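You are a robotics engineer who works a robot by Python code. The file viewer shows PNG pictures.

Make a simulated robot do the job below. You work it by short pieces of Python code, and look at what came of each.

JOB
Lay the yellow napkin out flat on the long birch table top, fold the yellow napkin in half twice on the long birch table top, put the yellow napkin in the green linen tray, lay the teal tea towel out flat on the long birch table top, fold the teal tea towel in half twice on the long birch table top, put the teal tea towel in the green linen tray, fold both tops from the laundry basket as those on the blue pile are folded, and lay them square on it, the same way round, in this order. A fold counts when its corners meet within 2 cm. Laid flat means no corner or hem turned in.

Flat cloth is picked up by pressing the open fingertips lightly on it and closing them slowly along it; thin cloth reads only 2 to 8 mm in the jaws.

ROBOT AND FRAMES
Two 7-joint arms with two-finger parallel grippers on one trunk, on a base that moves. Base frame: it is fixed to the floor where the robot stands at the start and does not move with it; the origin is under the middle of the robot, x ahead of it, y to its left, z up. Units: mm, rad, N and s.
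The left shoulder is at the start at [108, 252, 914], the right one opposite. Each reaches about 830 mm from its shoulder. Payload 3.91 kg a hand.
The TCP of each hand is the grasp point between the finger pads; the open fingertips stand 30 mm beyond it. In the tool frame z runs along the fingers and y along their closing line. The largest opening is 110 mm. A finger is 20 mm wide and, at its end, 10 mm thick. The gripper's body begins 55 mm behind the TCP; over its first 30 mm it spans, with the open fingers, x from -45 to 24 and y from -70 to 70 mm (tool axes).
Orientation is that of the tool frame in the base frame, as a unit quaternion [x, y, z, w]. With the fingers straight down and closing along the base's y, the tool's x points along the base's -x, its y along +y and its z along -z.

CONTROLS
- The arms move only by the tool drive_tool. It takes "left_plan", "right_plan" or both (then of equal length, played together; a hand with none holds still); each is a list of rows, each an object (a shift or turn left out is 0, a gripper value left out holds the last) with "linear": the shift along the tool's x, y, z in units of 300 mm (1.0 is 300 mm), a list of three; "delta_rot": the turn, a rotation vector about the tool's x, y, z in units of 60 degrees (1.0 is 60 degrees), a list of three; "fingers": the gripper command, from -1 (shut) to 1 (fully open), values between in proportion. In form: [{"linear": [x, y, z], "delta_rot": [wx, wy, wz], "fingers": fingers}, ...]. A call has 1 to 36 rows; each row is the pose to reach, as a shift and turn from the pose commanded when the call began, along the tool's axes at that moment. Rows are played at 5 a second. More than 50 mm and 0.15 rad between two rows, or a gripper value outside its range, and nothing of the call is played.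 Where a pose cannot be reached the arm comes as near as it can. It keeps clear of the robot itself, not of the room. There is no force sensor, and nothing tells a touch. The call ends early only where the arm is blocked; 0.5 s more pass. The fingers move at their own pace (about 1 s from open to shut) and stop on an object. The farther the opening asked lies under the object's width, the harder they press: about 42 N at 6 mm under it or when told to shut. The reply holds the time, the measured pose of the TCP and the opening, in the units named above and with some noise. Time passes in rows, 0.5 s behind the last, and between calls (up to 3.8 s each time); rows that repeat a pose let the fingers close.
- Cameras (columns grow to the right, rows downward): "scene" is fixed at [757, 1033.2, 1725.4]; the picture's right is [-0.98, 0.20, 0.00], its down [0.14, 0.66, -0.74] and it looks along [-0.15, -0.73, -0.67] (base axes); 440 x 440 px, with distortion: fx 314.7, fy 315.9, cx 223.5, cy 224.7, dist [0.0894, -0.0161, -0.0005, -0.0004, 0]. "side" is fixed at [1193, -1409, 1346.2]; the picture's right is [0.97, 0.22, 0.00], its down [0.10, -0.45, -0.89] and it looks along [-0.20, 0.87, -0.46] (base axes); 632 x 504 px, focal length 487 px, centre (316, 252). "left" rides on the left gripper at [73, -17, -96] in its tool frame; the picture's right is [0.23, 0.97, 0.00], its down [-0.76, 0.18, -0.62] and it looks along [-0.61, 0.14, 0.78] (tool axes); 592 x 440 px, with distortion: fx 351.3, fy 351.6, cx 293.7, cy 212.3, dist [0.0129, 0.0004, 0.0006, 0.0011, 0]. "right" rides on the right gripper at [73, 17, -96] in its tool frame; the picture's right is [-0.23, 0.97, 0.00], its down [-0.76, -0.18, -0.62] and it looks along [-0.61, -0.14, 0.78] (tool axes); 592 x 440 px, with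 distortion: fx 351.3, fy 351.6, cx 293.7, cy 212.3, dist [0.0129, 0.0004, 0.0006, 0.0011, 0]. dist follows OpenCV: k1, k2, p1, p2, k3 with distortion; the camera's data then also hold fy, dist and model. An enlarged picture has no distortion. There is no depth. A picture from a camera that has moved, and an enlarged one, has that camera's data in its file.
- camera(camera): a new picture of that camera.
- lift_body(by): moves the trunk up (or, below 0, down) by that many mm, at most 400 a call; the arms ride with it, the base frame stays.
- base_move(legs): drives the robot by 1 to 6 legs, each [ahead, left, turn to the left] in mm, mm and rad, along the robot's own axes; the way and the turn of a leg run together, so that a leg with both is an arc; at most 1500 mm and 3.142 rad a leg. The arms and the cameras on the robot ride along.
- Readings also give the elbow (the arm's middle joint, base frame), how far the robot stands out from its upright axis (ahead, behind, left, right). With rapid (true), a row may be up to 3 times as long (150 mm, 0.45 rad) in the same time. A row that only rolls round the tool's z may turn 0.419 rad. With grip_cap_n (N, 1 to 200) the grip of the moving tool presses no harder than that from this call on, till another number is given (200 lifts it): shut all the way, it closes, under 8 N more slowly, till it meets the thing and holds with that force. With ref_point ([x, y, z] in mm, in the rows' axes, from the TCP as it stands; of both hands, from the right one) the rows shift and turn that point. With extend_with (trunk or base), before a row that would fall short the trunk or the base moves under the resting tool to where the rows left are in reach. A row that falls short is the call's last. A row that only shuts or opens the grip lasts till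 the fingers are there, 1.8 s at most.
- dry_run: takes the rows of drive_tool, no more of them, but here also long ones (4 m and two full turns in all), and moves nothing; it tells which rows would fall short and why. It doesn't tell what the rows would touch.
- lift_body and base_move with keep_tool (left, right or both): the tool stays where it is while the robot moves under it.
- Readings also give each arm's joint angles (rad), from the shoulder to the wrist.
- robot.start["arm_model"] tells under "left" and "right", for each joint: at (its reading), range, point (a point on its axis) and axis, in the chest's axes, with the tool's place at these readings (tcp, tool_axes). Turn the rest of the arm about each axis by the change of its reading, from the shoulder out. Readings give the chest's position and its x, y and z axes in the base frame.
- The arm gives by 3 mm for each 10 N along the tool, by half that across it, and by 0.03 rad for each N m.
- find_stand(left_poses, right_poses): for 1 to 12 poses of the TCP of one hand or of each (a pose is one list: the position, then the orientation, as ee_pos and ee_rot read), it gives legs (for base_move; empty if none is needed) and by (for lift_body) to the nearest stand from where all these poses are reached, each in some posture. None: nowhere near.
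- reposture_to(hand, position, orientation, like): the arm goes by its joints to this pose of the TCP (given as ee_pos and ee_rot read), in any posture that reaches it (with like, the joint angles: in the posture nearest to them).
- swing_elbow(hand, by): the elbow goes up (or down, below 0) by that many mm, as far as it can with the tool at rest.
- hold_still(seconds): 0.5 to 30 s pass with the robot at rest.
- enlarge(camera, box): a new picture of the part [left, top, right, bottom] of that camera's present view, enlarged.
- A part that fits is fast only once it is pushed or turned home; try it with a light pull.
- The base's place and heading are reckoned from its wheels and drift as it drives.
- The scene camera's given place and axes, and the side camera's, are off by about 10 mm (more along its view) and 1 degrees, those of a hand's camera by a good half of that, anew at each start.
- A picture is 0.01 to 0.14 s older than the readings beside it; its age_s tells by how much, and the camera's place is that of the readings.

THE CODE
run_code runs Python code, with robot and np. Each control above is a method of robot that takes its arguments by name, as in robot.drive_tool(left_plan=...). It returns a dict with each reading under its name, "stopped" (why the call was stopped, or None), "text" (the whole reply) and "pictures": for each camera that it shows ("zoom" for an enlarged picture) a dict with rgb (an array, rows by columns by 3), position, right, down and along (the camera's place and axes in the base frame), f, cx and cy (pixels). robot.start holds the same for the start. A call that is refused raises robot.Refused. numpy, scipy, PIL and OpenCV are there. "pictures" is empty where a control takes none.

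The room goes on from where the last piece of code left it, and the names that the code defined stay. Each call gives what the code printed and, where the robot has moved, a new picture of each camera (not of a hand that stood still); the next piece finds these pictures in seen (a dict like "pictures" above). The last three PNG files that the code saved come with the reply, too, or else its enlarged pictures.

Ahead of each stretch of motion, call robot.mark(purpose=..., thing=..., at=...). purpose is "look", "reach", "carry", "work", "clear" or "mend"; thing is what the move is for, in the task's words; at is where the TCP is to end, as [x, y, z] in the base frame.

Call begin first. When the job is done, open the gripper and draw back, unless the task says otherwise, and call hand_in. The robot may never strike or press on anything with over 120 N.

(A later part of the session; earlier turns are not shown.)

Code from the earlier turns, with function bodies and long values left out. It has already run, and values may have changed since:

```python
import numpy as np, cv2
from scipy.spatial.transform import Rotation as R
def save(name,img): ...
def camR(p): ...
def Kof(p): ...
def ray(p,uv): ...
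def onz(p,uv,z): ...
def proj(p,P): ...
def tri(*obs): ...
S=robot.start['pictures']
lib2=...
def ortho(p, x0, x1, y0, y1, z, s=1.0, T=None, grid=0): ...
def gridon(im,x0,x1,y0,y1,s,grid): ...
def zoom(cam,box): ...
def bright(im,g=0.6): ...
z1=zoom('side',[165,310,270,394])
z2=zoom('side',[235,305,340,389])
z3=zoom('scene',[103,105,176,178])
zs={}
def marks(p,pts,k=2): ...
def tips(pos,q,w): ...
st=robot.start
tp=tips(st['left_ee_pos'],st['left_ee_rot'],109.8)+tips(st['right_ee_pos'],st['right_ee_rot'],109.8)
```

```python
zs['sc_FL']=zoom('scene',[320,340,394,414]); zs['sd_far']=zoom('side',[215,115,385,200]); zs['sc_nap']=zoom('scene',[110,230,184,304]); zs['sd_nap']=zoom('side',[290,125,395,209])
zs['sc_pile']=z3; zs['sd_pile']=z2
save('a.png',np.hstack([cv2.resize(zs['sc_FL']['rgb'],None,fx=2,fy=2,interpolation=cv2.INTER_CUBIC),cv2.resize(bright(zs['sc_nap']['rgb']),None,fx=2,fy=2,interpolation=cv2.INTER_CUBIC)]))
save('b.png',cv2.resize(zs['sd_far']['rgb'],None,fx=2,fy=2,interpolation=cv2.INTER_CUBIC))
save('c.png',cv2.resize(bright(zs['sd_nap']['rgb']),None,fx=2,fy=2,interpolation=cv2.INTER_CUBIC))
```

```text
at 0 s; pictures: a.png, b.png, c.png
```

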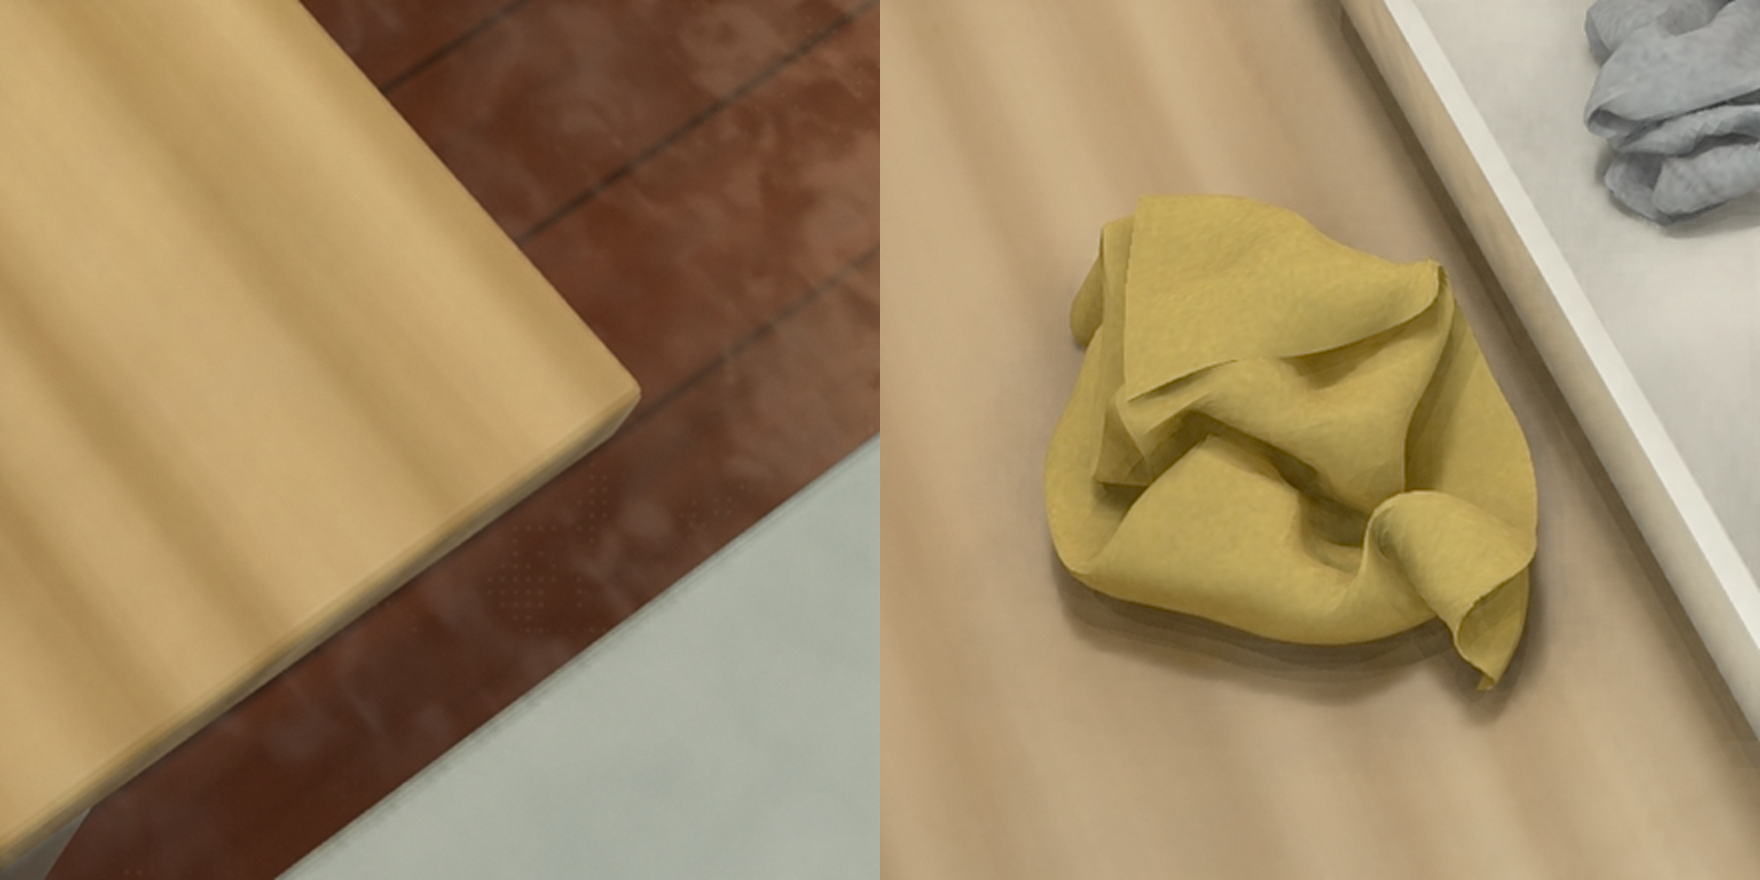

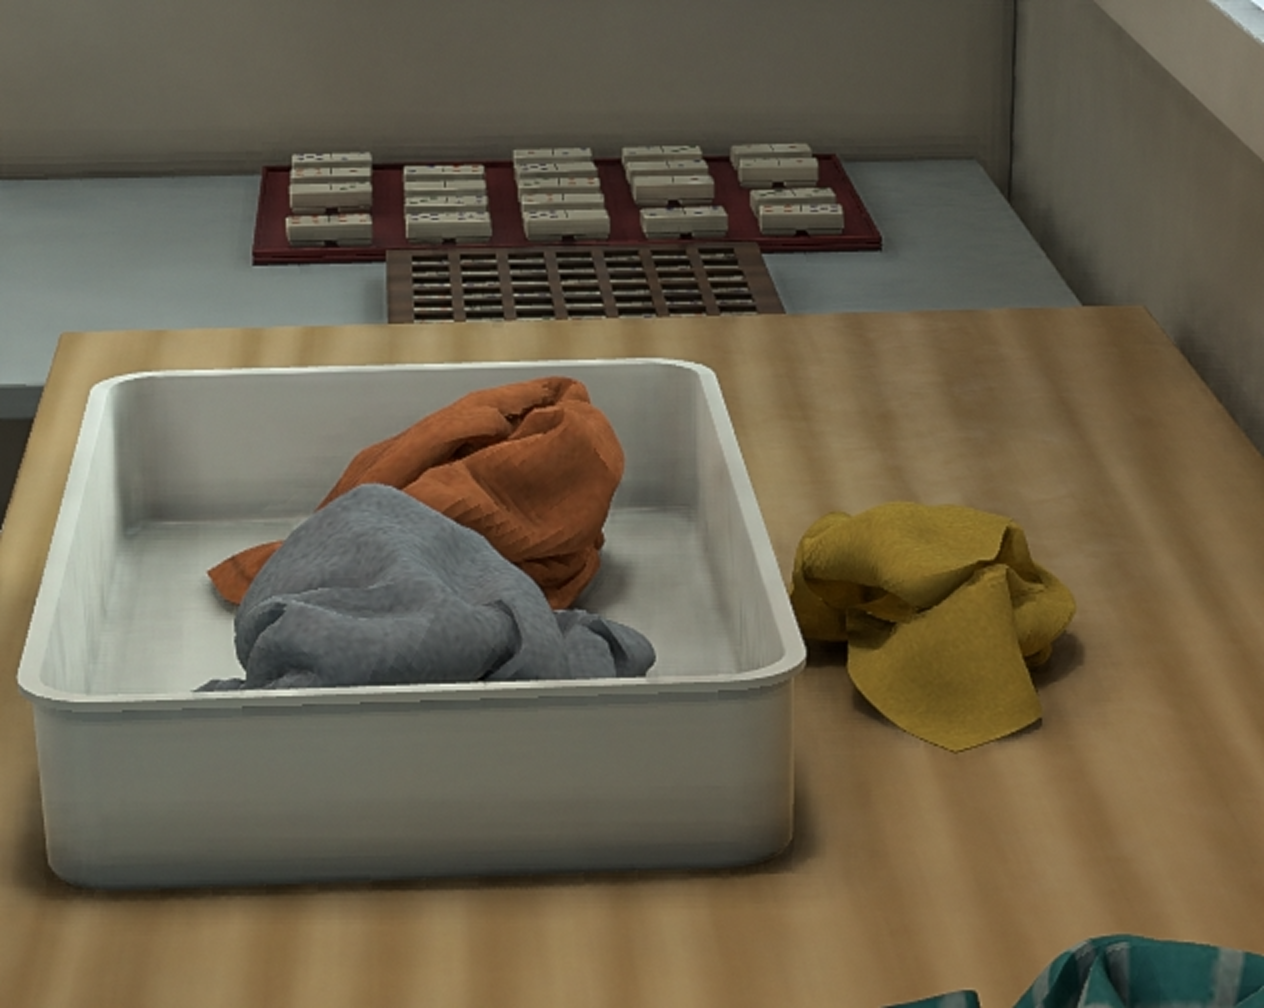

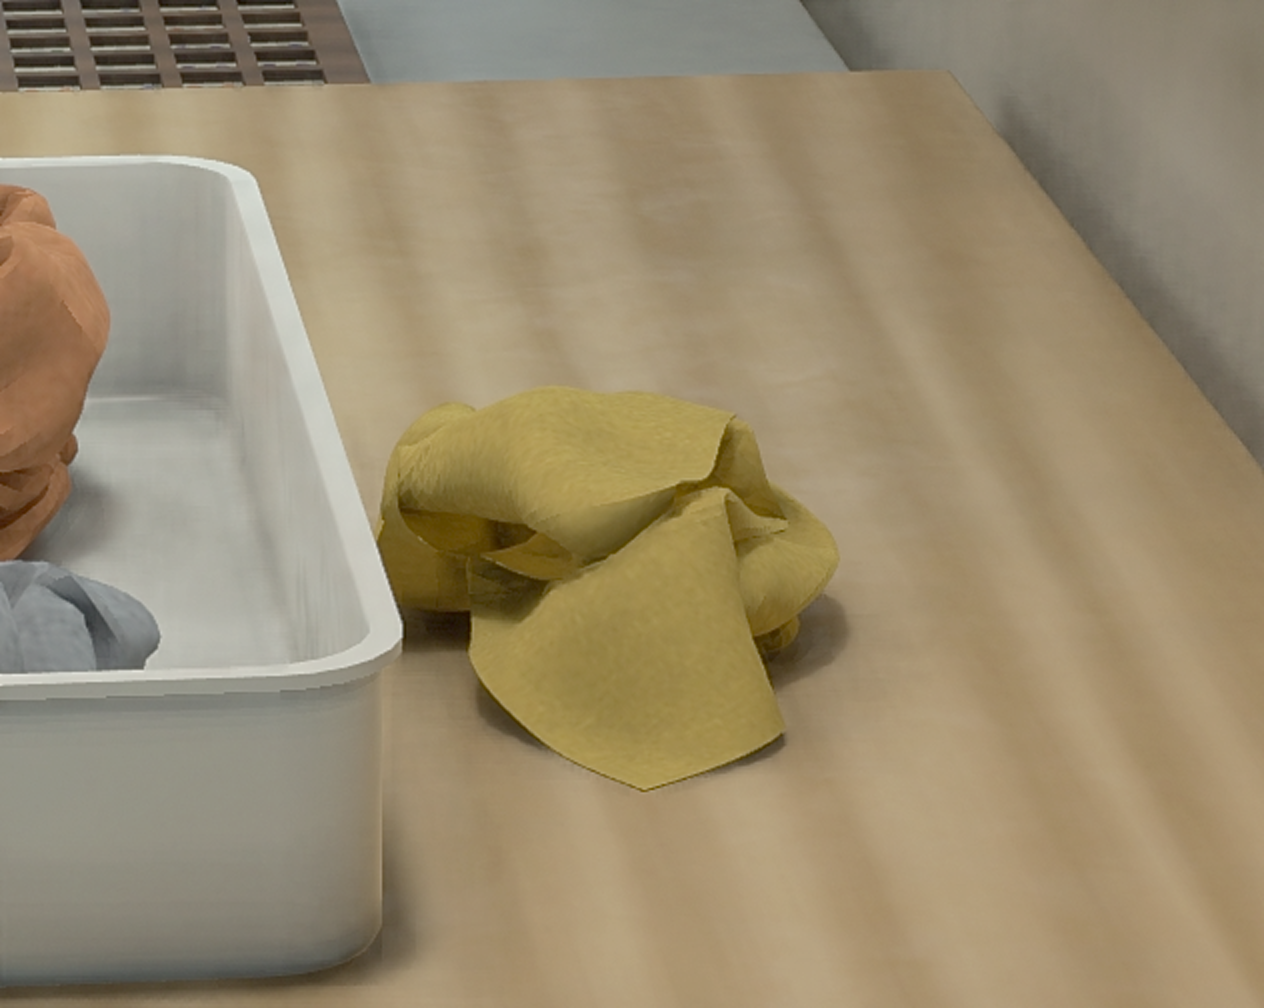

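```python
from scipy.optimize import least_squares
zs['sd_BR']=zoom('side',[527,410,632,494]); zs['sd_FR']=zoom('side',[105,420,210,504])
save('a.png',np.hstack([bright(zs['sd_FR']['rgb']),bright(zs['sd_BR']['rgb'])]))
hl=robot.camera(camera='left')['pictures']['left']; hr=robot.camera(camera='right')['pictures']['right']
save('b.png',cv2.resize(hl['rgb'],None,fx=2,fy=2,interpolation=cv2.INTER_CUBIC))
print(hl['position'],hr['position'])
```

```text
[ 276.5  281.6 1150.7] [ 349.4  -77.8 1162.3]
at 0 s; pictures: a.png, b.png
```

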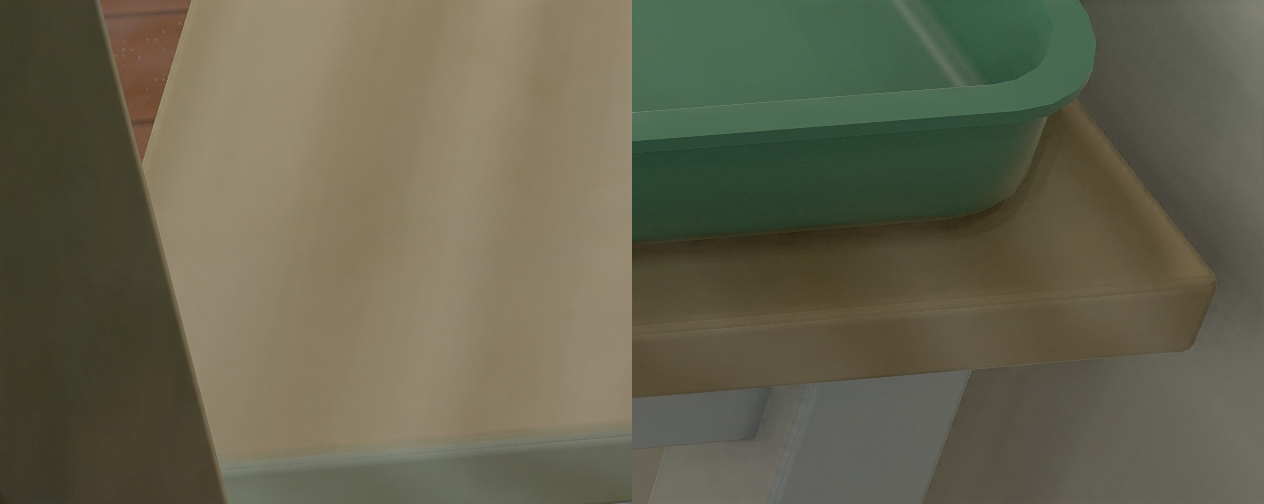

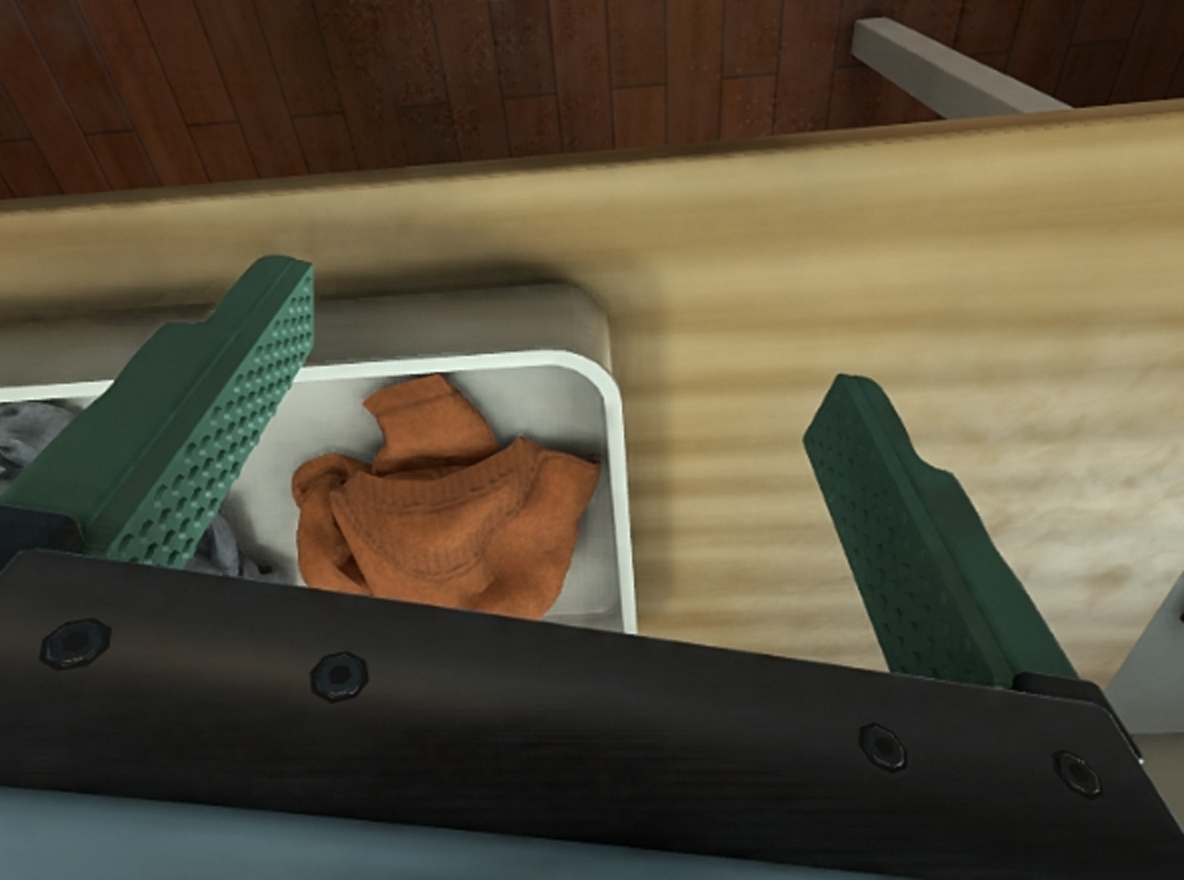

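```python
CORR={'scene':np.zeros(6),'side':np.zeros(6),'left':np.zeros(6),'right':np.zeros(6)}
def fix(p,cam,c=None):
    c=CORR[cam] if c is None else c
    q=dict(p); M=camR(p)
    U,_,Vt=np.linalg.svd(M); M=U@Vt
    q['position']=np.array(p['position'],float)+c[:3]@M
    M2=R.from_rotvec(c[3:]).as_matrix()@M
    q['right'],q['down'],q['along']=M2
    return q
Lp=np.array(st['left_ee_pos']);Rp=np.array(st['right_ee_pos'])
def px(u,v,k): return np.array([(u+.5)/k-.5,(v+.5)/k-.5])
known=[('scene',zs['sc_R'],px(358,505,2),Rp+[0,-55,-30]),('scene',zs['sc_R'],px(448,683,2),Rp+[0,64,-30]),
('scene',zs['sc_L'],px(336,474,2),Lp+[0,-55,-30]),('scene',zs['sc_L'],px(496,753,2),Lp+[0,64,-30]),
('side',zs['sd_H'],px(318,823,2),Rp+[0,-64,-30]),('side',zs['sd_H'],px(562,719,2),Rp+[0,55,-30]),
('side',zs['sd_H'],px(778,550,2),Lp+[0,-64,-30]),('side',zs['sd_H'],px(949,481,2),Lp+[0,55,-30]),
('left',hl,px(314,263,2),Lp+[-10,-55,-30]),('left',hl,px(313,347,2),Lp+[10,-55,-30]),('left',hl,px(838,374,2),Lp+[-10,55,-30]),('left',hl,px(803,437,2),Lp+[10,55,-30]),
('right',S['right'],px(358,380,2.2),Rp+[-10,-55,-30]),('right',S['right'],px(397,456,2.2),Rp+[10,-55,-30]),('right',S['right'],px(939,262,2.2),Rp+[-10,55,-30]),('right',S['right'],px(939,355,2.2),Rp+[10,55,-30])]
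shared=[[('scene',zs['sc_pile'],px(178,535,2.4)),('side',zs['sd_pile'],px(817,340,1.6))],
[('scene',zs['sc_pile'],px(270,647,2.4)),('side',zs['sd_pile'],px(736,17,1.6))],
[('scene',zs['sc_nap'],px(1139-880,197,2)),('side',zs['sd_nap'],px(735,414,2))]]
shared=shared[:2]
# edges: name, which (0 front u=u0, 1 back, 2 left v=v0, 3 right)
edges=[('scene',zs['sc_FL'],px(300,0,2),0),('scene',zs['sc_FL'],px(640,388,2),0),('scene',zs['sc_FL'],px(640,388,2),2),('scene',zs['sc_FL'],px(0,846,2),2),
('scene',zs['sc_pile'],px(665,196,2.4),0),('scene',zs['sc_pile'],px(665,196,2.4),3),('scene',zs['sc_pile'],px(1055,624,2.4),0),('scene',zs['sc_pile'],px(0,340,2.4),3),
('side',zs['sd_far'],px(62,333,2),0),('side',zs['sd_far'],px(62,333,2),2),('side',zs['sd_far'],px(1143,306,2),1),('side',zs['sd_far'],px(1143,306,2),2),('side',zs['sd_far'],px(0,535,2),0),('side',zs['sd_far'],px(1263,456,2),1),
('side',zs['sd_FR'],px(195,0,1),0),('side',zs['sd_FR'],px(143,163,1),0),('side',zs['sd_FR'],px(225,466,1),3),('side',zs['sd_FR'],px(630,432,1),3),
('side',zs['sd_BR'],px(1216-632,279,1),3),('side',zs['sd_BR'],px(1216-632,279,1),1),('side',zs['sd_BR'],px(1078-632,98,1),1)]
cams=['scene','side','left','right']
def resid(x,verbose=False):
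    C={c:x[6*i:6*i+6] for i,c in enumerate(cams)}
    th,u0,u1,v0,v1,z=x[24:30]
    U=np.array([np.cos(th),np.sin(th),0]);V=np.array([-np.sin(th),np.cos(th),0])
    r=[]
    for c in cams:
        k=1 if c in('scene','side') else .5
        r+=list(C[c][:3]/(np.array([7,7,12])*k))+list(C[c][3:]/(0.012*k))
    for c,p,uv,P in known:
        q=fix(p,c,C[c]); d=P-q['position']; rr=ray(q,uv)[0]; e=d-rr*(d@rr)
        r+=list(e/1.0)
        if verbose: print('k',c,e.round(1))
    for ob in shared:
        X,_=tri(*[(fix(p,c,C[c]),uv) for c,p,uv in ob])
        for c,p,uv in ob:
            q=fix(p,c,C[c]); d=X-q['position']; rr=ray(q,uv)[0]; e=d-rr*(d@rr); r+=list(e/1.0)
        if verbose: print('s',X.round(1),e.round(1))
    for c,p,uv,w in edges:
        q=fix(p,c,C[c]); P=onz(q,uv,z)
        e=[P@U-u0,P@U-u1,P@V-v0,P@V-v1][w]; r.append(e/(1.2 if w<2 else 3))
        if verbose: print('e',c,w,round(e,1))
    for c,p,uv,z0 in extra_plane:
        pass
    return np.array(r)
extra_plane=[]
x0=np.r_[np.zeros(24),.297,460,1150,615,-1300,790]
sol=least_squares(resid,x0,x_scale=np.r_[np.tile([1,1,1,.001,.001,.001],4),.001,1,1,1,1,1])
resid(sol.x,True); print(sol.x[:24].reshape(4,6).round(4),sol.x[24:].round(4))
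cov=np.linalg.inv(sol.jac.T@sol.jac); print(np.sqrt(np.diag(cov))[24:])
```

```text
k scene [-1.   0.4 -0.2]
k scene [ 0.4 -0.6  0.7]
k scene [-0.5  0.3 -0.1]
k scene [ 0.5 -0.4  0.1]
k side [ 0.4  0.1 -0.5]
k side [-0.3 -0.3 -0.3]
k side [0.6 0.3 0.1]
k side [-0.1 -0.   0.2]
k left [-0.3 -0.2 -0.1]
k left [ 0.   0.2 -0. ]
k left [-0.9  0.2 -0.4]
k left [ 0.6 -0.2  0.3]
k right [-0.3 -0.2 -0. ]
k right [0.6 0.4 0.2]
k right [-0.6  0.1 -0.3]
k right [ 0.1 -0.1  0. ]
s [1036.4 -731.7  808.8] [ 0.2  0.  -0. ]
s [ 997.5 -633.1  810.1] [-0.1 -0.   0. ]
e scene 0 -0.4
e scene 0 0.5
e scene 2 -0.3
e scene 2 0.7
e scene 0 1.3
e scene 3 1.4
e scene 0 -2.5
e scene 3 -1.4
e side 0 0.3
e side 2 0.2
e side 1 -0.5
e side 2 -0.6
e side 0 -0.2
e side 1 0.8
e side 0 0.8
e side 0 0.2
e side 3 -0.3
e side 3 -0.3
e side 3 0.6
e side 1 -0.7
e side 1 0.3
[[-7.9090e-01 -2.9868e+00  2.0787e+00  1.8400e-02  2.0000e-03  1.1000e-02]
 [-8.7602e+00 -2.4304e+00 -3.6711e+00  2.4000e-03 -1.1000e-03 -3.2000e-03]
 [ 2.1679e+00 -5.7613e+00 -5.3410e+00 -2.3000e-03 -1.0000e-03 -3.0000e-04]
 [ 1.3391e+00 -2.6779e+00 -3.0604e+00 -8.0000e-04 -1.1000e-03  1.9000e-03]] [ 3.1650000e-01  4.6307690e+02  1.1593890e+03  6.1636330e+02
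 -1.2814811e+03  7.7930190e+02]
[1.68843569e-03 1.01313221e+00 2.66875697e+00 3.46160241e+00
 4.83490520e+00 1.46055235e+00]
at 0 s; pictures: none, as the robot has not moved
```

```python
for i,c in enumerate(cams): CORR[c]=sol.x[6*i:6*i+6].copy()
TH=0.3165; ZT=780.
RT=R.from_rotvec([0,0,TH]).as_matrix()
def B(p): return np.array(p,float)@RT.T   # table axes -> base
def Tt(p): return np.array(p,float)@RT    # base -> table axes
def zoomf(cam,box): return fix(zoom(cam,box),cam)
SZ={'scene':(440,440),'side':(632,504),'left':(592,440),'right':(592,440)}
def camf(cam): return fix(robot.camera(camera=cam)['pictures'][cam],cam)
FULL={c:fix(S[c],c) for c in('scene','side')}
def boxfor(cam,u0,u1,v0,v1,z0,z1=None):
    p=FULL[cam] if cam in FULL else camf(cam)
    pts=[B([u,v,z]) for u in(u0,u1) for v in(v0,v1) for z in (z0,z0 if z1 is None else z1)]
    uv=proj(p,np.array(pts)); W,H=SZ[cam]
    lo=np.clip(uv.min(0)-2,0,[W-8,H-8]); hi=np.clip(uv.max(0)+2,8,[W,H])
    return [lo[0],lo[1],hi[0],hi[1]]
def omap(cam,u0,u1,v0,v1,z=None,s=1.5,grid=50,n=1,g=.75):
    z=ZT if z is None else z
    H,W=int((u1-u0)*s),int((v1-v0)*s); out=np.zeros((H,W,3),np.uint8)
    us=np.linspace(u0,u1,n+1);vs=np.linspace(v0,v1,n+1)
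    for i in range(n):
        for j in range(n):
            try: p=zoomf(cam,boxfor(cam,us[i],us[i+1],vs[j],vs[j+1],z))
            except Exception as e: print(e); continue
            im=ortho(p,u0,u1,v0,v1,z,s,T=RT)
            r0,r1=int((u1-us[i+1])*s),int((u1-us[i])*s)+1;c0,c1=int((v1-vs[j+1])*s),int((v1-vs[j])*s)+1
            out[r0:r1,c0:c1]=im[r0:r1,c0:c1]
    out=bright(out,g)
    return gridon(out,u0,u1,v0,v1,s,grid) if grid else out
save('a.png',omap('scene',400,1200,-1350,700,s=.8,grid=100,n=3))
save('b.png',omap('side',400,1200,-1350,700,s=.8,grid=100,n=3))
```

```text
at 0 s; pictures: a.png, b.png
```

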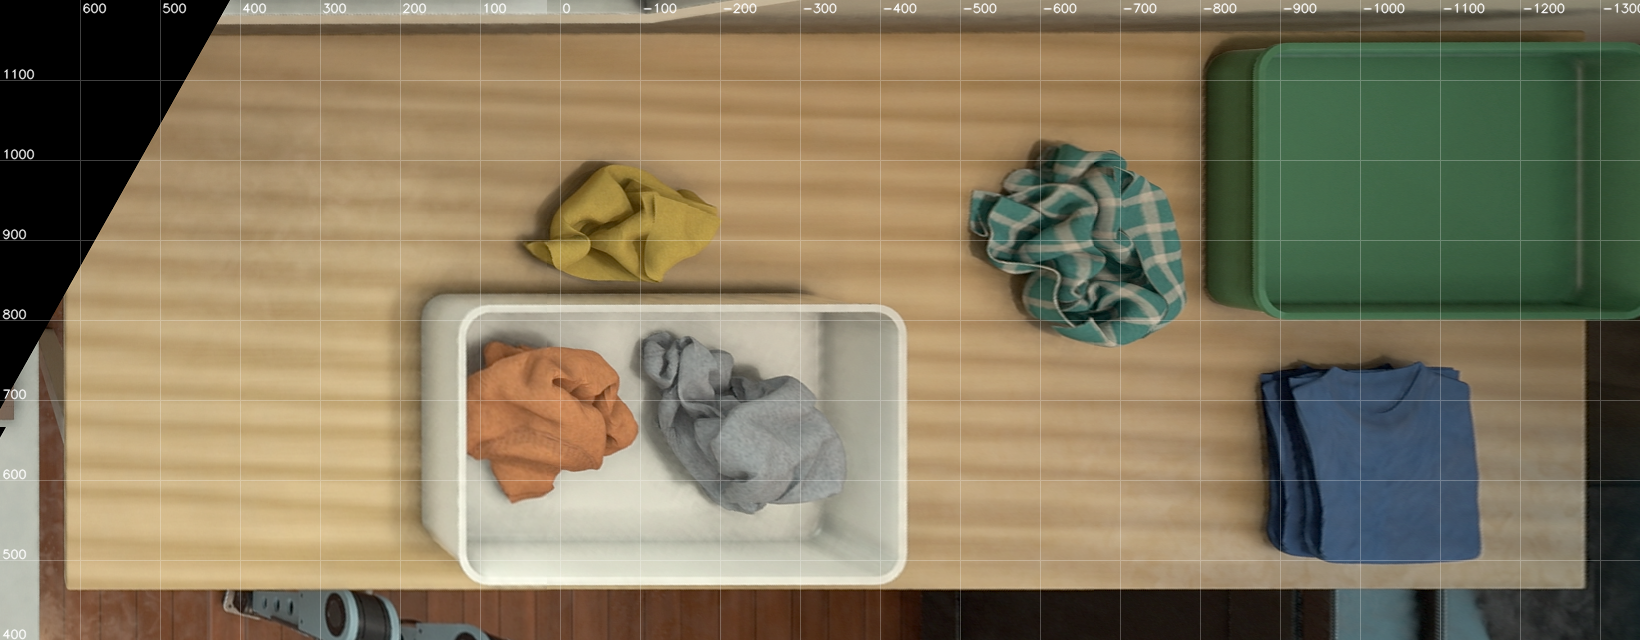

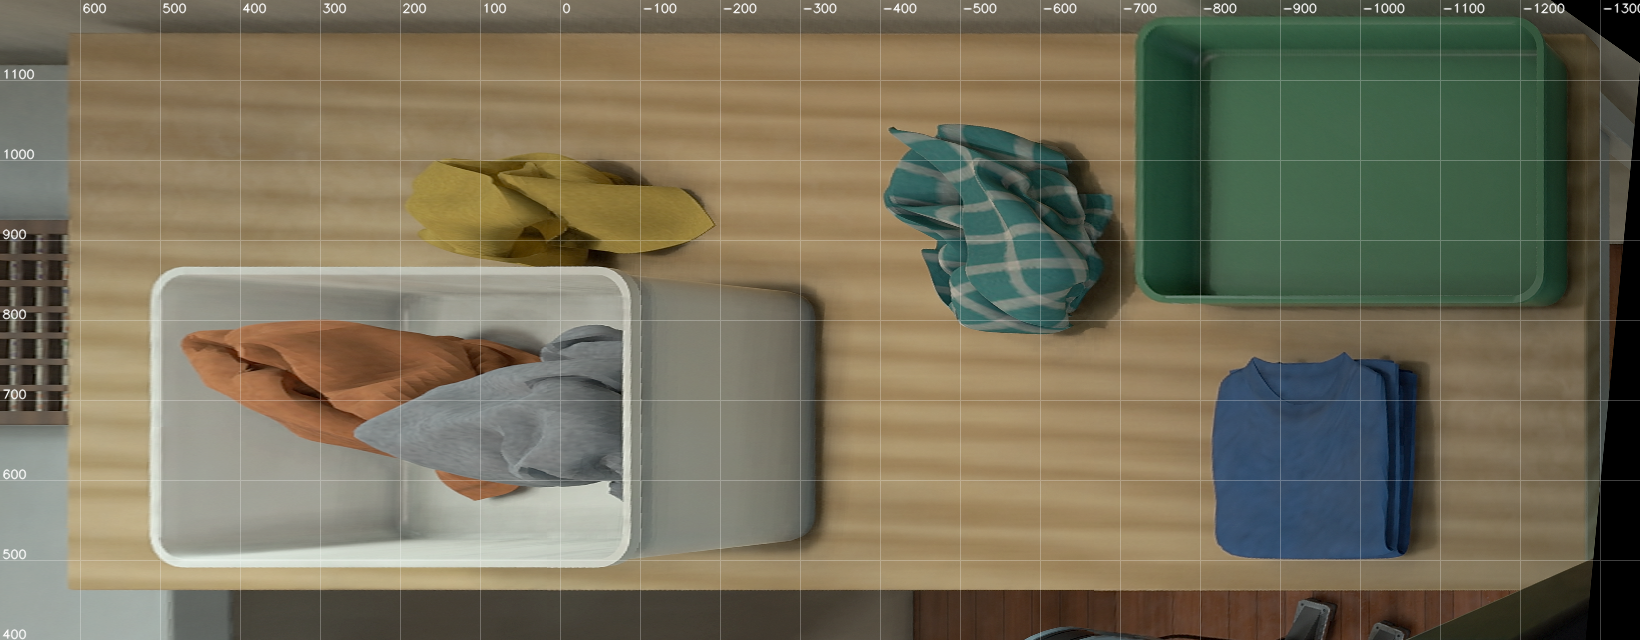

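```python
p=zoomf('side',[0,0,300,400])
def vplane(p,yy,x0,x1,z0,z1,s=.6):
    xs=x0+np.arange(int((x1-x0)*s))/s; zz=z1-np.arange(int((z1-z0)*s))/s
    Z,X=np.meshgrid(zz,xs,indexing='ij')
    uv=proj(p,np.c_[X.ravel(),np.full(X.size,yy),Z.ravel()]).astype(np.float32)
    im=bright(cv2.remap(np.ascontiguousarray(p['rgb']),uv[:,0].reshape(X.shape),uv[:,1].reshape(X.shape),cv2.INTER_CUBIC),.7)
    for x in range(x0,x1,100): cv2.line(im,(int((x-x0)*s),0),(int((x-x0)*s),2000),(200,200,200),1); cv2.putText(im,str(x),(int((x-x0)*s)+2,12),0,.4,(255,255,0))
    for z in range(z0,z1,100): cv2.line(im,(0,int((z1-z)*s)),(2000,int((z1-z)*s)),(200,200,200),1); cv2.putText(im,str(z),(2,int((z1-z)*s)-2),0,.4,(255,255,0))
    return im
save('a.png',vplane(p,-130,-400,700,0,1400,.7))
for uv in [(440,337),(300,437)]:
    for z in (700,750,780): print(uv,z,Tt(onz(FULL['scene'],uv,z)).round())
for uv in [(20,147),(218,143),(349,111),(0,138)]:
    print(uv,Tt(onz(FULL['side'],uv,750)).round())
print('TV',Tt(tri((FULL['scene'],(221.5,25.5)),(FULL['side'],(107,374)))[0]),tri((FULL['scene'],(103,37)),(FULL['side'],(107,374))))
for uv in [(160,140),(238,118),(180,183),(278,163)]:
    print(uv,[Tt(onz(FULL['scene'],uv,z)).round() for z in (0,600)])
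z=zoomf('scene',[80,10,300,230]); save('b.png',cv2.resize(bright(z['rgb'],.45),None,fx=2,fy=2,interpolation=cv2.INTER_CUBIC))
```

```text
(440, 337) 700 [129. 626. 700.]
(440, 337) 750 [173. 632. 750.]
(440, 337) 780 [200. 635. 780.]
(300, 437) 700 [727. 626. 700.]
(300, 437) 750 [742. 632. 750.]
(300, 437) 780 [751. 635. 780.]
(20, 147) [-455.  598.  750.]
(218, 143) [440. 575. 750.]
(349, 111) [1159. 1230.  750.]
(0, 138) [-624.  777.  750.]
TV [  247.45167774 -1122.53578494  1106.5084703 ] (array([ 1039.24080894, -1261.6992557 ,  1195.25269644]), array([9.4, 9.4]))
(160, 140) [array([   67., -2386.,     0.]), array([  405., -1299.,   600.])]
(238, 118) [array([ -977., -2444.,     0.]), array([ -276., -1337.,   600.])]
(180, 183) [array([  200., -1545.,     0.]), array([ 492., -750.,  600.])]
(278, 163) [array([ -802., -1380.,     0.]), array([-162., -642.,  600.])]
at 0 s; pictures: a.png, b.png
```

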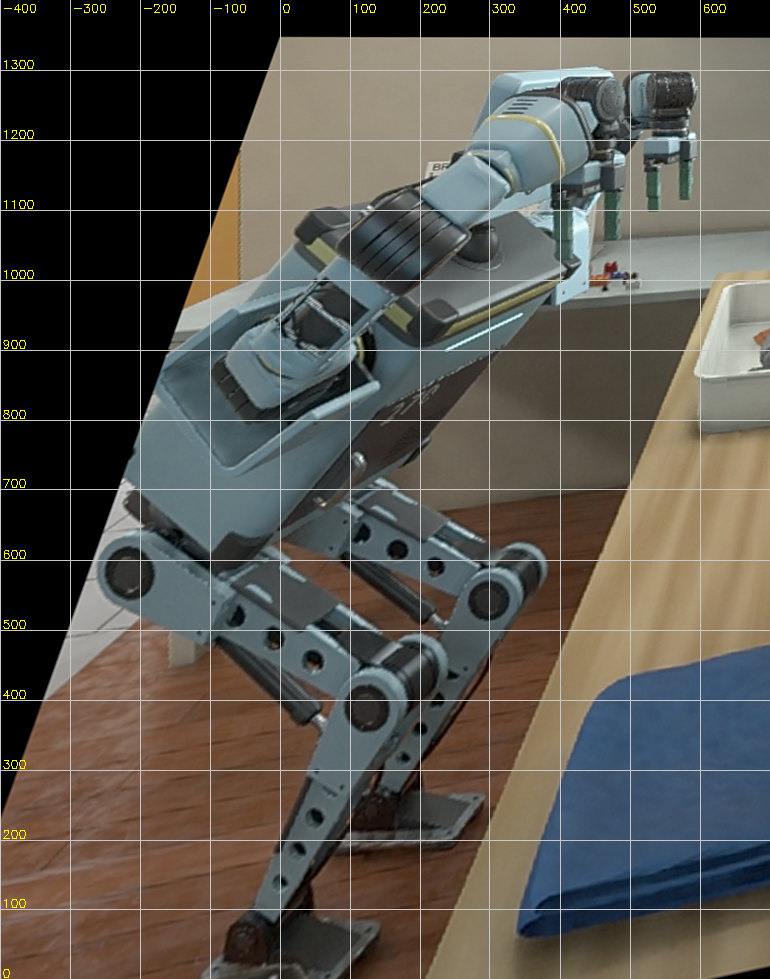

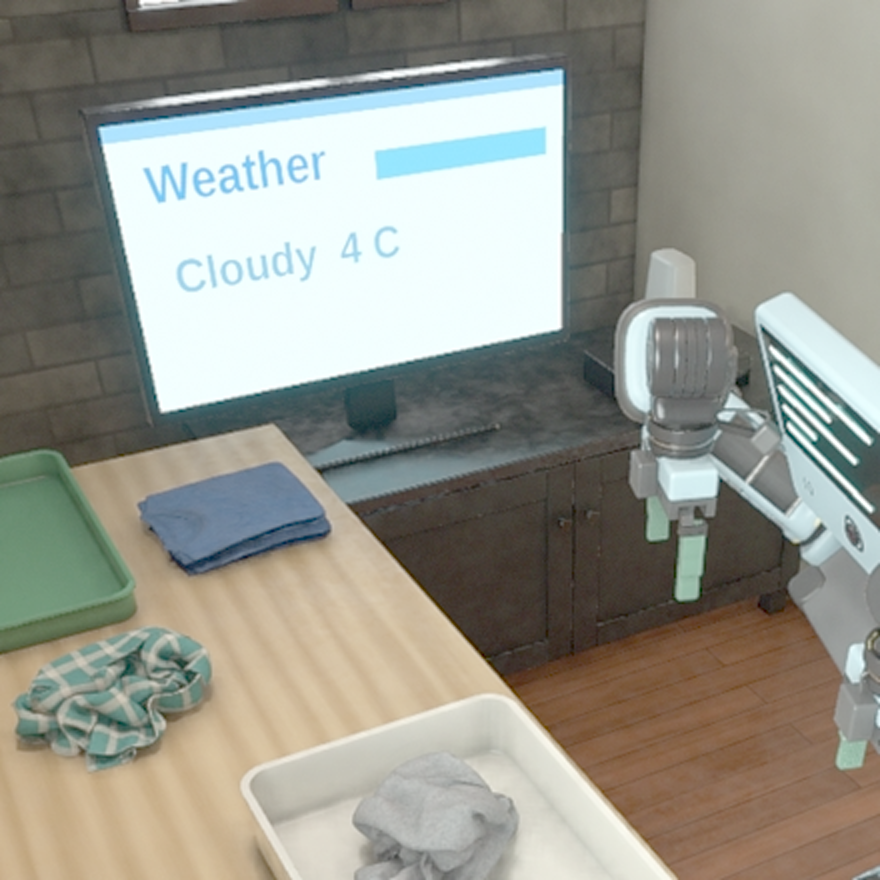

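```python
lib3 = r'''
from scipy.spatial.transform import Slerp
RD=R.from_quat([0,1,0,0])
STATE={}
OFF={'d':np.zeros(3),'a':0.0}   # true = Rz(a)*reading + d (odometry drift)
def r2t(p,q=None):
    Ra=R.from_rotvec([0,0,OFF['a']]); P=Tt(Ra.apply(p)+OFF['d'])
    if q is None: return P
    return P,R.from_rotvec([0,0,OFF['a']-TH])*q
def t2r(p,q=None):
    Ra=R.from_rotvec([0,0,-OFF['a']]); P=Ra.apply(B(p)-OFF['d'])
    if q is None: return P
    return P,R.from_rotvec([0,0,TH-OFF['a']])*q
def ori(yaw=0,tilt=0,az=None):
    # table axes. yaw (deg) of the hand about the vertical; tilt (deg): fingers lean so that they point toward azimuth az (default: the hand's own forward)
    az=yaw if az is None else az
    a=np.radians(az); ax=np.array([np.sin(a),-np.cos(a),0])
    return R.from_rotvec(ax*np.radians(tilt))*R.from_rotvec([0,0,np.radians(yaw)])*RD
def tcp_from_tip(tip,q): return np.array(tip,float)-q.apply([0,0,30])
CMD={}; GR={'left':110.,'right':110.}
def upd(r,resync=()):
    for k,v in r.items():
        if k not in('pictures','text'): STATE[k]=v
    for h in resync: CMD[h]=(np.array(STATE[h+'_ee_pos'],float),R.from_quat(STATE[h+'_ee_rot']))
def meas(h): return r2t(np.array(STATE[h+'_ee_pos'],float),R.from_quat(STATE[h+'_ee_rot']))
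def cmd(h): return r2t(*CMD[h])
def tip(h):
    p,q=meas(h); return p+q.apply([0,0,30])
def ctip(h):
    p,q=cmd(h); return p+q.apply([0,0,30])
def rep():
    for h in('left','right'):
        p,q=meas(h); c,cq=cmd(h)
        print(h[0],'tip',tip(h).round(1),'err',(p-c).round(1),'%.3f'%(q*cq.inv()).magnitude(),'w',STATE[h+'_grip_width'],'j',np.round(STATE[h+'_joint angles'],2),'el',r2t(STATE[h+'_elbow']).round())
def rows_of(h,seq):
    p0,q0=CMD[h]; out=[]
    for tp,q,w in seq:
        p,qq=t2r(tcp_from_tip(tp,q),q)
        out.append({'linear':[float(a) for a in q0.inv().apply(p-p0)/300],'delta_rot':[float(a) for a in (q0.inv()*qq).as_rotvec()/np.radians(60)],'fingers':float(np.clip(w/55-1,-1,1))})
    return out
def full(h,wps):
    tp,q,w=ctip(h),cmd(h)[1],GR[h]; out=[(tp,q,w)]
    for x in wps:
        x=tuple(x)+(None,)*(3-len(x))
        tp=tp if x[0] is None else np.array(x[0],float); q=q if x[1] is None else x[1]; w=w if x[2] is None else x[2]
        out.append((tp,q,w))
    return out
def path(L=None,Rr=None,v=40,vr=.13,vw=40,blend=.3,ease=True,vs=None):
    # waypoints (tip, rot, width) for each hand, same count; v mm per row; corners are rounded
    H={h:full(h,w) for h,w in(('left',L),('right',Rr)) if w is not None}
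    n=len(next(iter(H.values())))-1
    dur=[]
    for i in range(n):
        d=0.05; vi=v if vs is None else vs[i]
        for W in H.values():
            a,b=W[i],W[i+1]
            d=max(d,np.linalg.norm(tcp_from_tip(b[0],b[1])-tcp_from_tip(a[0],a[1]))/vi,(b[1]*a[1].inv()).magnitude()/vr,abs(b[2]-a[2])/vw)
        dur.append(d)
    T=np.r_[0,np.cumsum(dur)]; tot=T[-1]
    e=1.0 if ease and tot>2 else 0.0
    N=int(np.ceil(tot+e-1e-6)); k=np.arange(1,N+1)
    wt=np.ones(N)
    if e and N>=3: wt[0]=wt[-1]=.5
    s=np.cumsum(wt)/wt.sum()*tot
    out={}
    for h,W in H.items():
        P=np.array([w[0] for w in W]); sl=Slerp(T,R.concatenate([w[1] for w in W])); ww=[w[2] for w in W]
        def at(t): return np.array([np.interp(t,T,P[:,j]) for j in range(3)])
        seq=[]
        for t in s:
            t=min(t,tot); r=min(blend*4,t,tot-t)
            pt=np.mean([at(t+d) for d in np.linspace(-r,r,7)],0) if r>0 else at(t)
            seq.append((pt,sl(t),float(np.interp(t,T,ww))))
        out[h]=seq
    return out
LAST={}
def play(seqs,dry=False,quiet=False,**kw):
    n=len(next(iter(seqs.values())))
    if dry:
        idx=list(range(n)) if n<=36 else sorted(set(np.linspace(0,n-1,36).round().astype(int)))
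        r=robot.dry_run(**{h+'_plan':rows_of(h,[s[i] for i in idx]) for h,s in seqs.items()}); print('dry',n,'rows:',r['text'][:700]); return r
    nch=int(np.ceil(n/36)); sz=int(np.ceil(n/nch))
    for i in range(0,n,sz):
        r=robot.drive_tool(**{h+'_plan':rows_of(h,s[i:i+sz]) for h,s in seqs.items()},**kw)
        upd(r); LAST['r']=r
        for h,s in seqs.items():
            tp,q,w=s[i:i+sz][-1]; CMD[h]=t2r(tcp_from_tip(tp,q),q); GR[h]=w
        if r['stopped']:
            print('STOPPED',r['stopped']); print(r['text'][:900]); upd(r,list(seqs)); rep(); raise RuntimeError('stopped')
    if not quiet: rep()
    return r
def go(L=None,Rr=None,dry=False,quiet=False,kw={},**k): return play(path(L,Rr,**k),dry=dry,quiet=quiet,**kw)
def mark(purpose,thing,at): robot.mark(purpose=purpose,thing=thing,at=[float(a) for a in t2r(np.array(at,float)+[0,0,30])])
def basepose():
    x,y,h=STATE['robot x, y, heading']; return r2t([x,y,0])[:2],h+OFF['a']-TH
def base_to(u,v,hd=0.,**kw):
    (u0,v0),h0=basepose(); dh=hd-h0
    d=R.from_rotvec([0,0,-h0]).apply([u-u0,v-v0,0])[:2]
    if abs(dh)>1e-3:
        M=np.array([[np.sin(dh),np.cos(dh)-1],[1-np.cos(dh),np.sin(dh)]])/dh; d=np.linalg.solve(M,d)
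    r=robot.base_move(legs=[[float(d[0]),float(d[1]),float(dh)]],**kw); upd(r,('left','right')); LAST['r']=r
    print('base',basepose(),r['stopped']); return r
def lift(by,**kw):
    r=robot.lift_body(by=float(by),**kw); upd(r,('left','right')); print('lift',r['stopped'],STATE['chest position'],STATE['chest axes'],STATE['trunk travel left (down, up)'],STATE['stands out']); return r
'''
open('lib3.py','w').write(lib3); exec(lib3)
upd(robot.start,('left','right')); rep()
z=zoomf('side',[0,20,260,200]); save('a.png',cv2.resize(bright(z['rgb'],.7),None,fx=1.6,fy=1.6,interpolation=cv2.INTER_CUBIC))
def pose7(tp,q):
    p,qq=t2r(tcp_from_tip(tp,q),q); return [float(a) for a in np.r_[p,qq.as_quat()]]
print(robot.find_stand(right_poses=[pose7([918,-170,780],ori(0,20)),pose7([700,250,1250],ori(0,60))],left_poses=[pose7([900,560,780],ori(0,20)),pose7([550,560,780],ori(0,0))])['text'])
```

```text
l tip [ 424.3  175.8 1025.5] err [0. 0. 0.] 0.000 w 109.8 j [ 0.7   2.27  0.76  1.94  2.52 -1.83  0.79] el [ 279.  428. 1141.]
r tip [ 371.  -220.1 1034.8] err [0. 0. 0.] 0.000 w 109.8 j [ 2.91  0.41 -1.3   1.6  -0.91  2.01 -1.72] el [ 229. -454. 1110.]
legs: [[150.0, 300.0, 0.0], [0.0, 0.0, 0.262]]
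by: 200.0
at 0 s; pictures: scene, side, a.png
```

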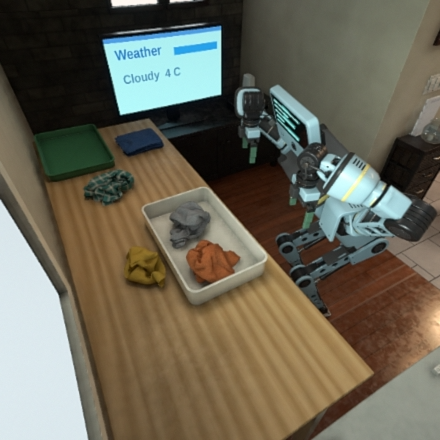

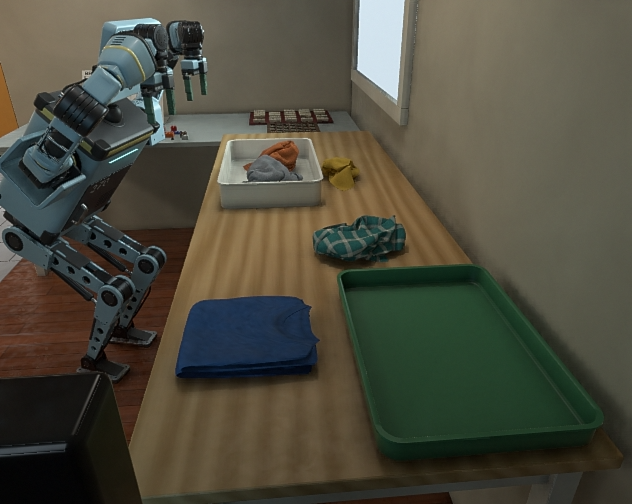

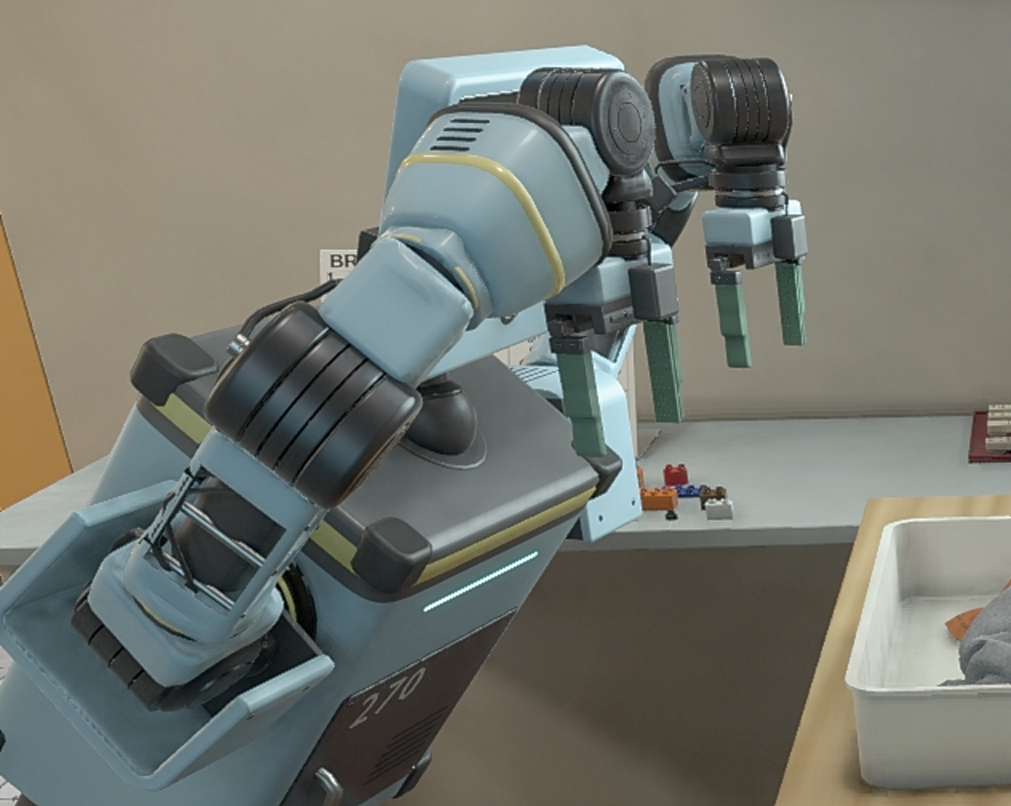

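```python
mark('reach','yellow napkin',[918,-170,780])
r=lift(200); rep(); print(r['text'])
p=zoomf('side',[0,0,300,400]); save('a.png',vplane(p,-130,-400,700,0,1400,.6))
```

```text
lift None [51.3, -0.4, 1119.1] [[0.8741, 0.0, -0.4857], [0.0, 1.0, -0.0001], [0.4857, 0.0001, 0.8741]] [-375.0, 139.0] [468.0, 300.0, 547.0, 418.0]
l tip [ 424.8  175.9 1223.6] err [0. 0. 0.] 0.000 w 109.8 j [ 0.47  2.39  0.64  1.83  2.53 -1.75  0.65] el [ 242.  411. 1366.]
r tip [ 372.5 -221.2 1234.1] err [0. 0. 0.] 0.000 w 109.8 j [ 2.73  0.37 -1.39  1.45 -0.96  2.01 -1.86] el [ 197. -431. 1308.]
t: 3.0
left_ee_pos: [349.0, 299.4, 1253.6]
left_ee_rot: [-0.001, 1.0, -0.001, -0.001]
left_grip_width: 109.8
left_joint angles: [0.473, 2.391, 0.641, 1.827, 2.529, -1.754, 0.653]
left_elbow: [101.8, 465.6, 1365.9]
right_ee_pos: [422.9, -94.2, 1264.1]
right_ee_rot: [0.0, 1.0, -0.001, -0.001]
right_grip_width: 109.8
right_joint angles: [2.73, 0.374, -1.388, 1.454, -0.96, 2.011, -1.862]
right_elbow: [321.0, -348.1, 1308.1]
trunk travel left (down, up): [-375.0, 139.0]
robot x, y, heading: [0.0, 0.2, -0.0]
stands out: [468.0, 300.0, 547.0, 418.0]
chest position: [51.3, -0.4, 1119.1]
chest axes: [[0.8741, 0.0, -0.4857], [0.0, 1.0, -0.0001], [0.4857, 0.0001, 0.8741]]
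at 3 s; pictures: scene, right, left, side, a.png
```

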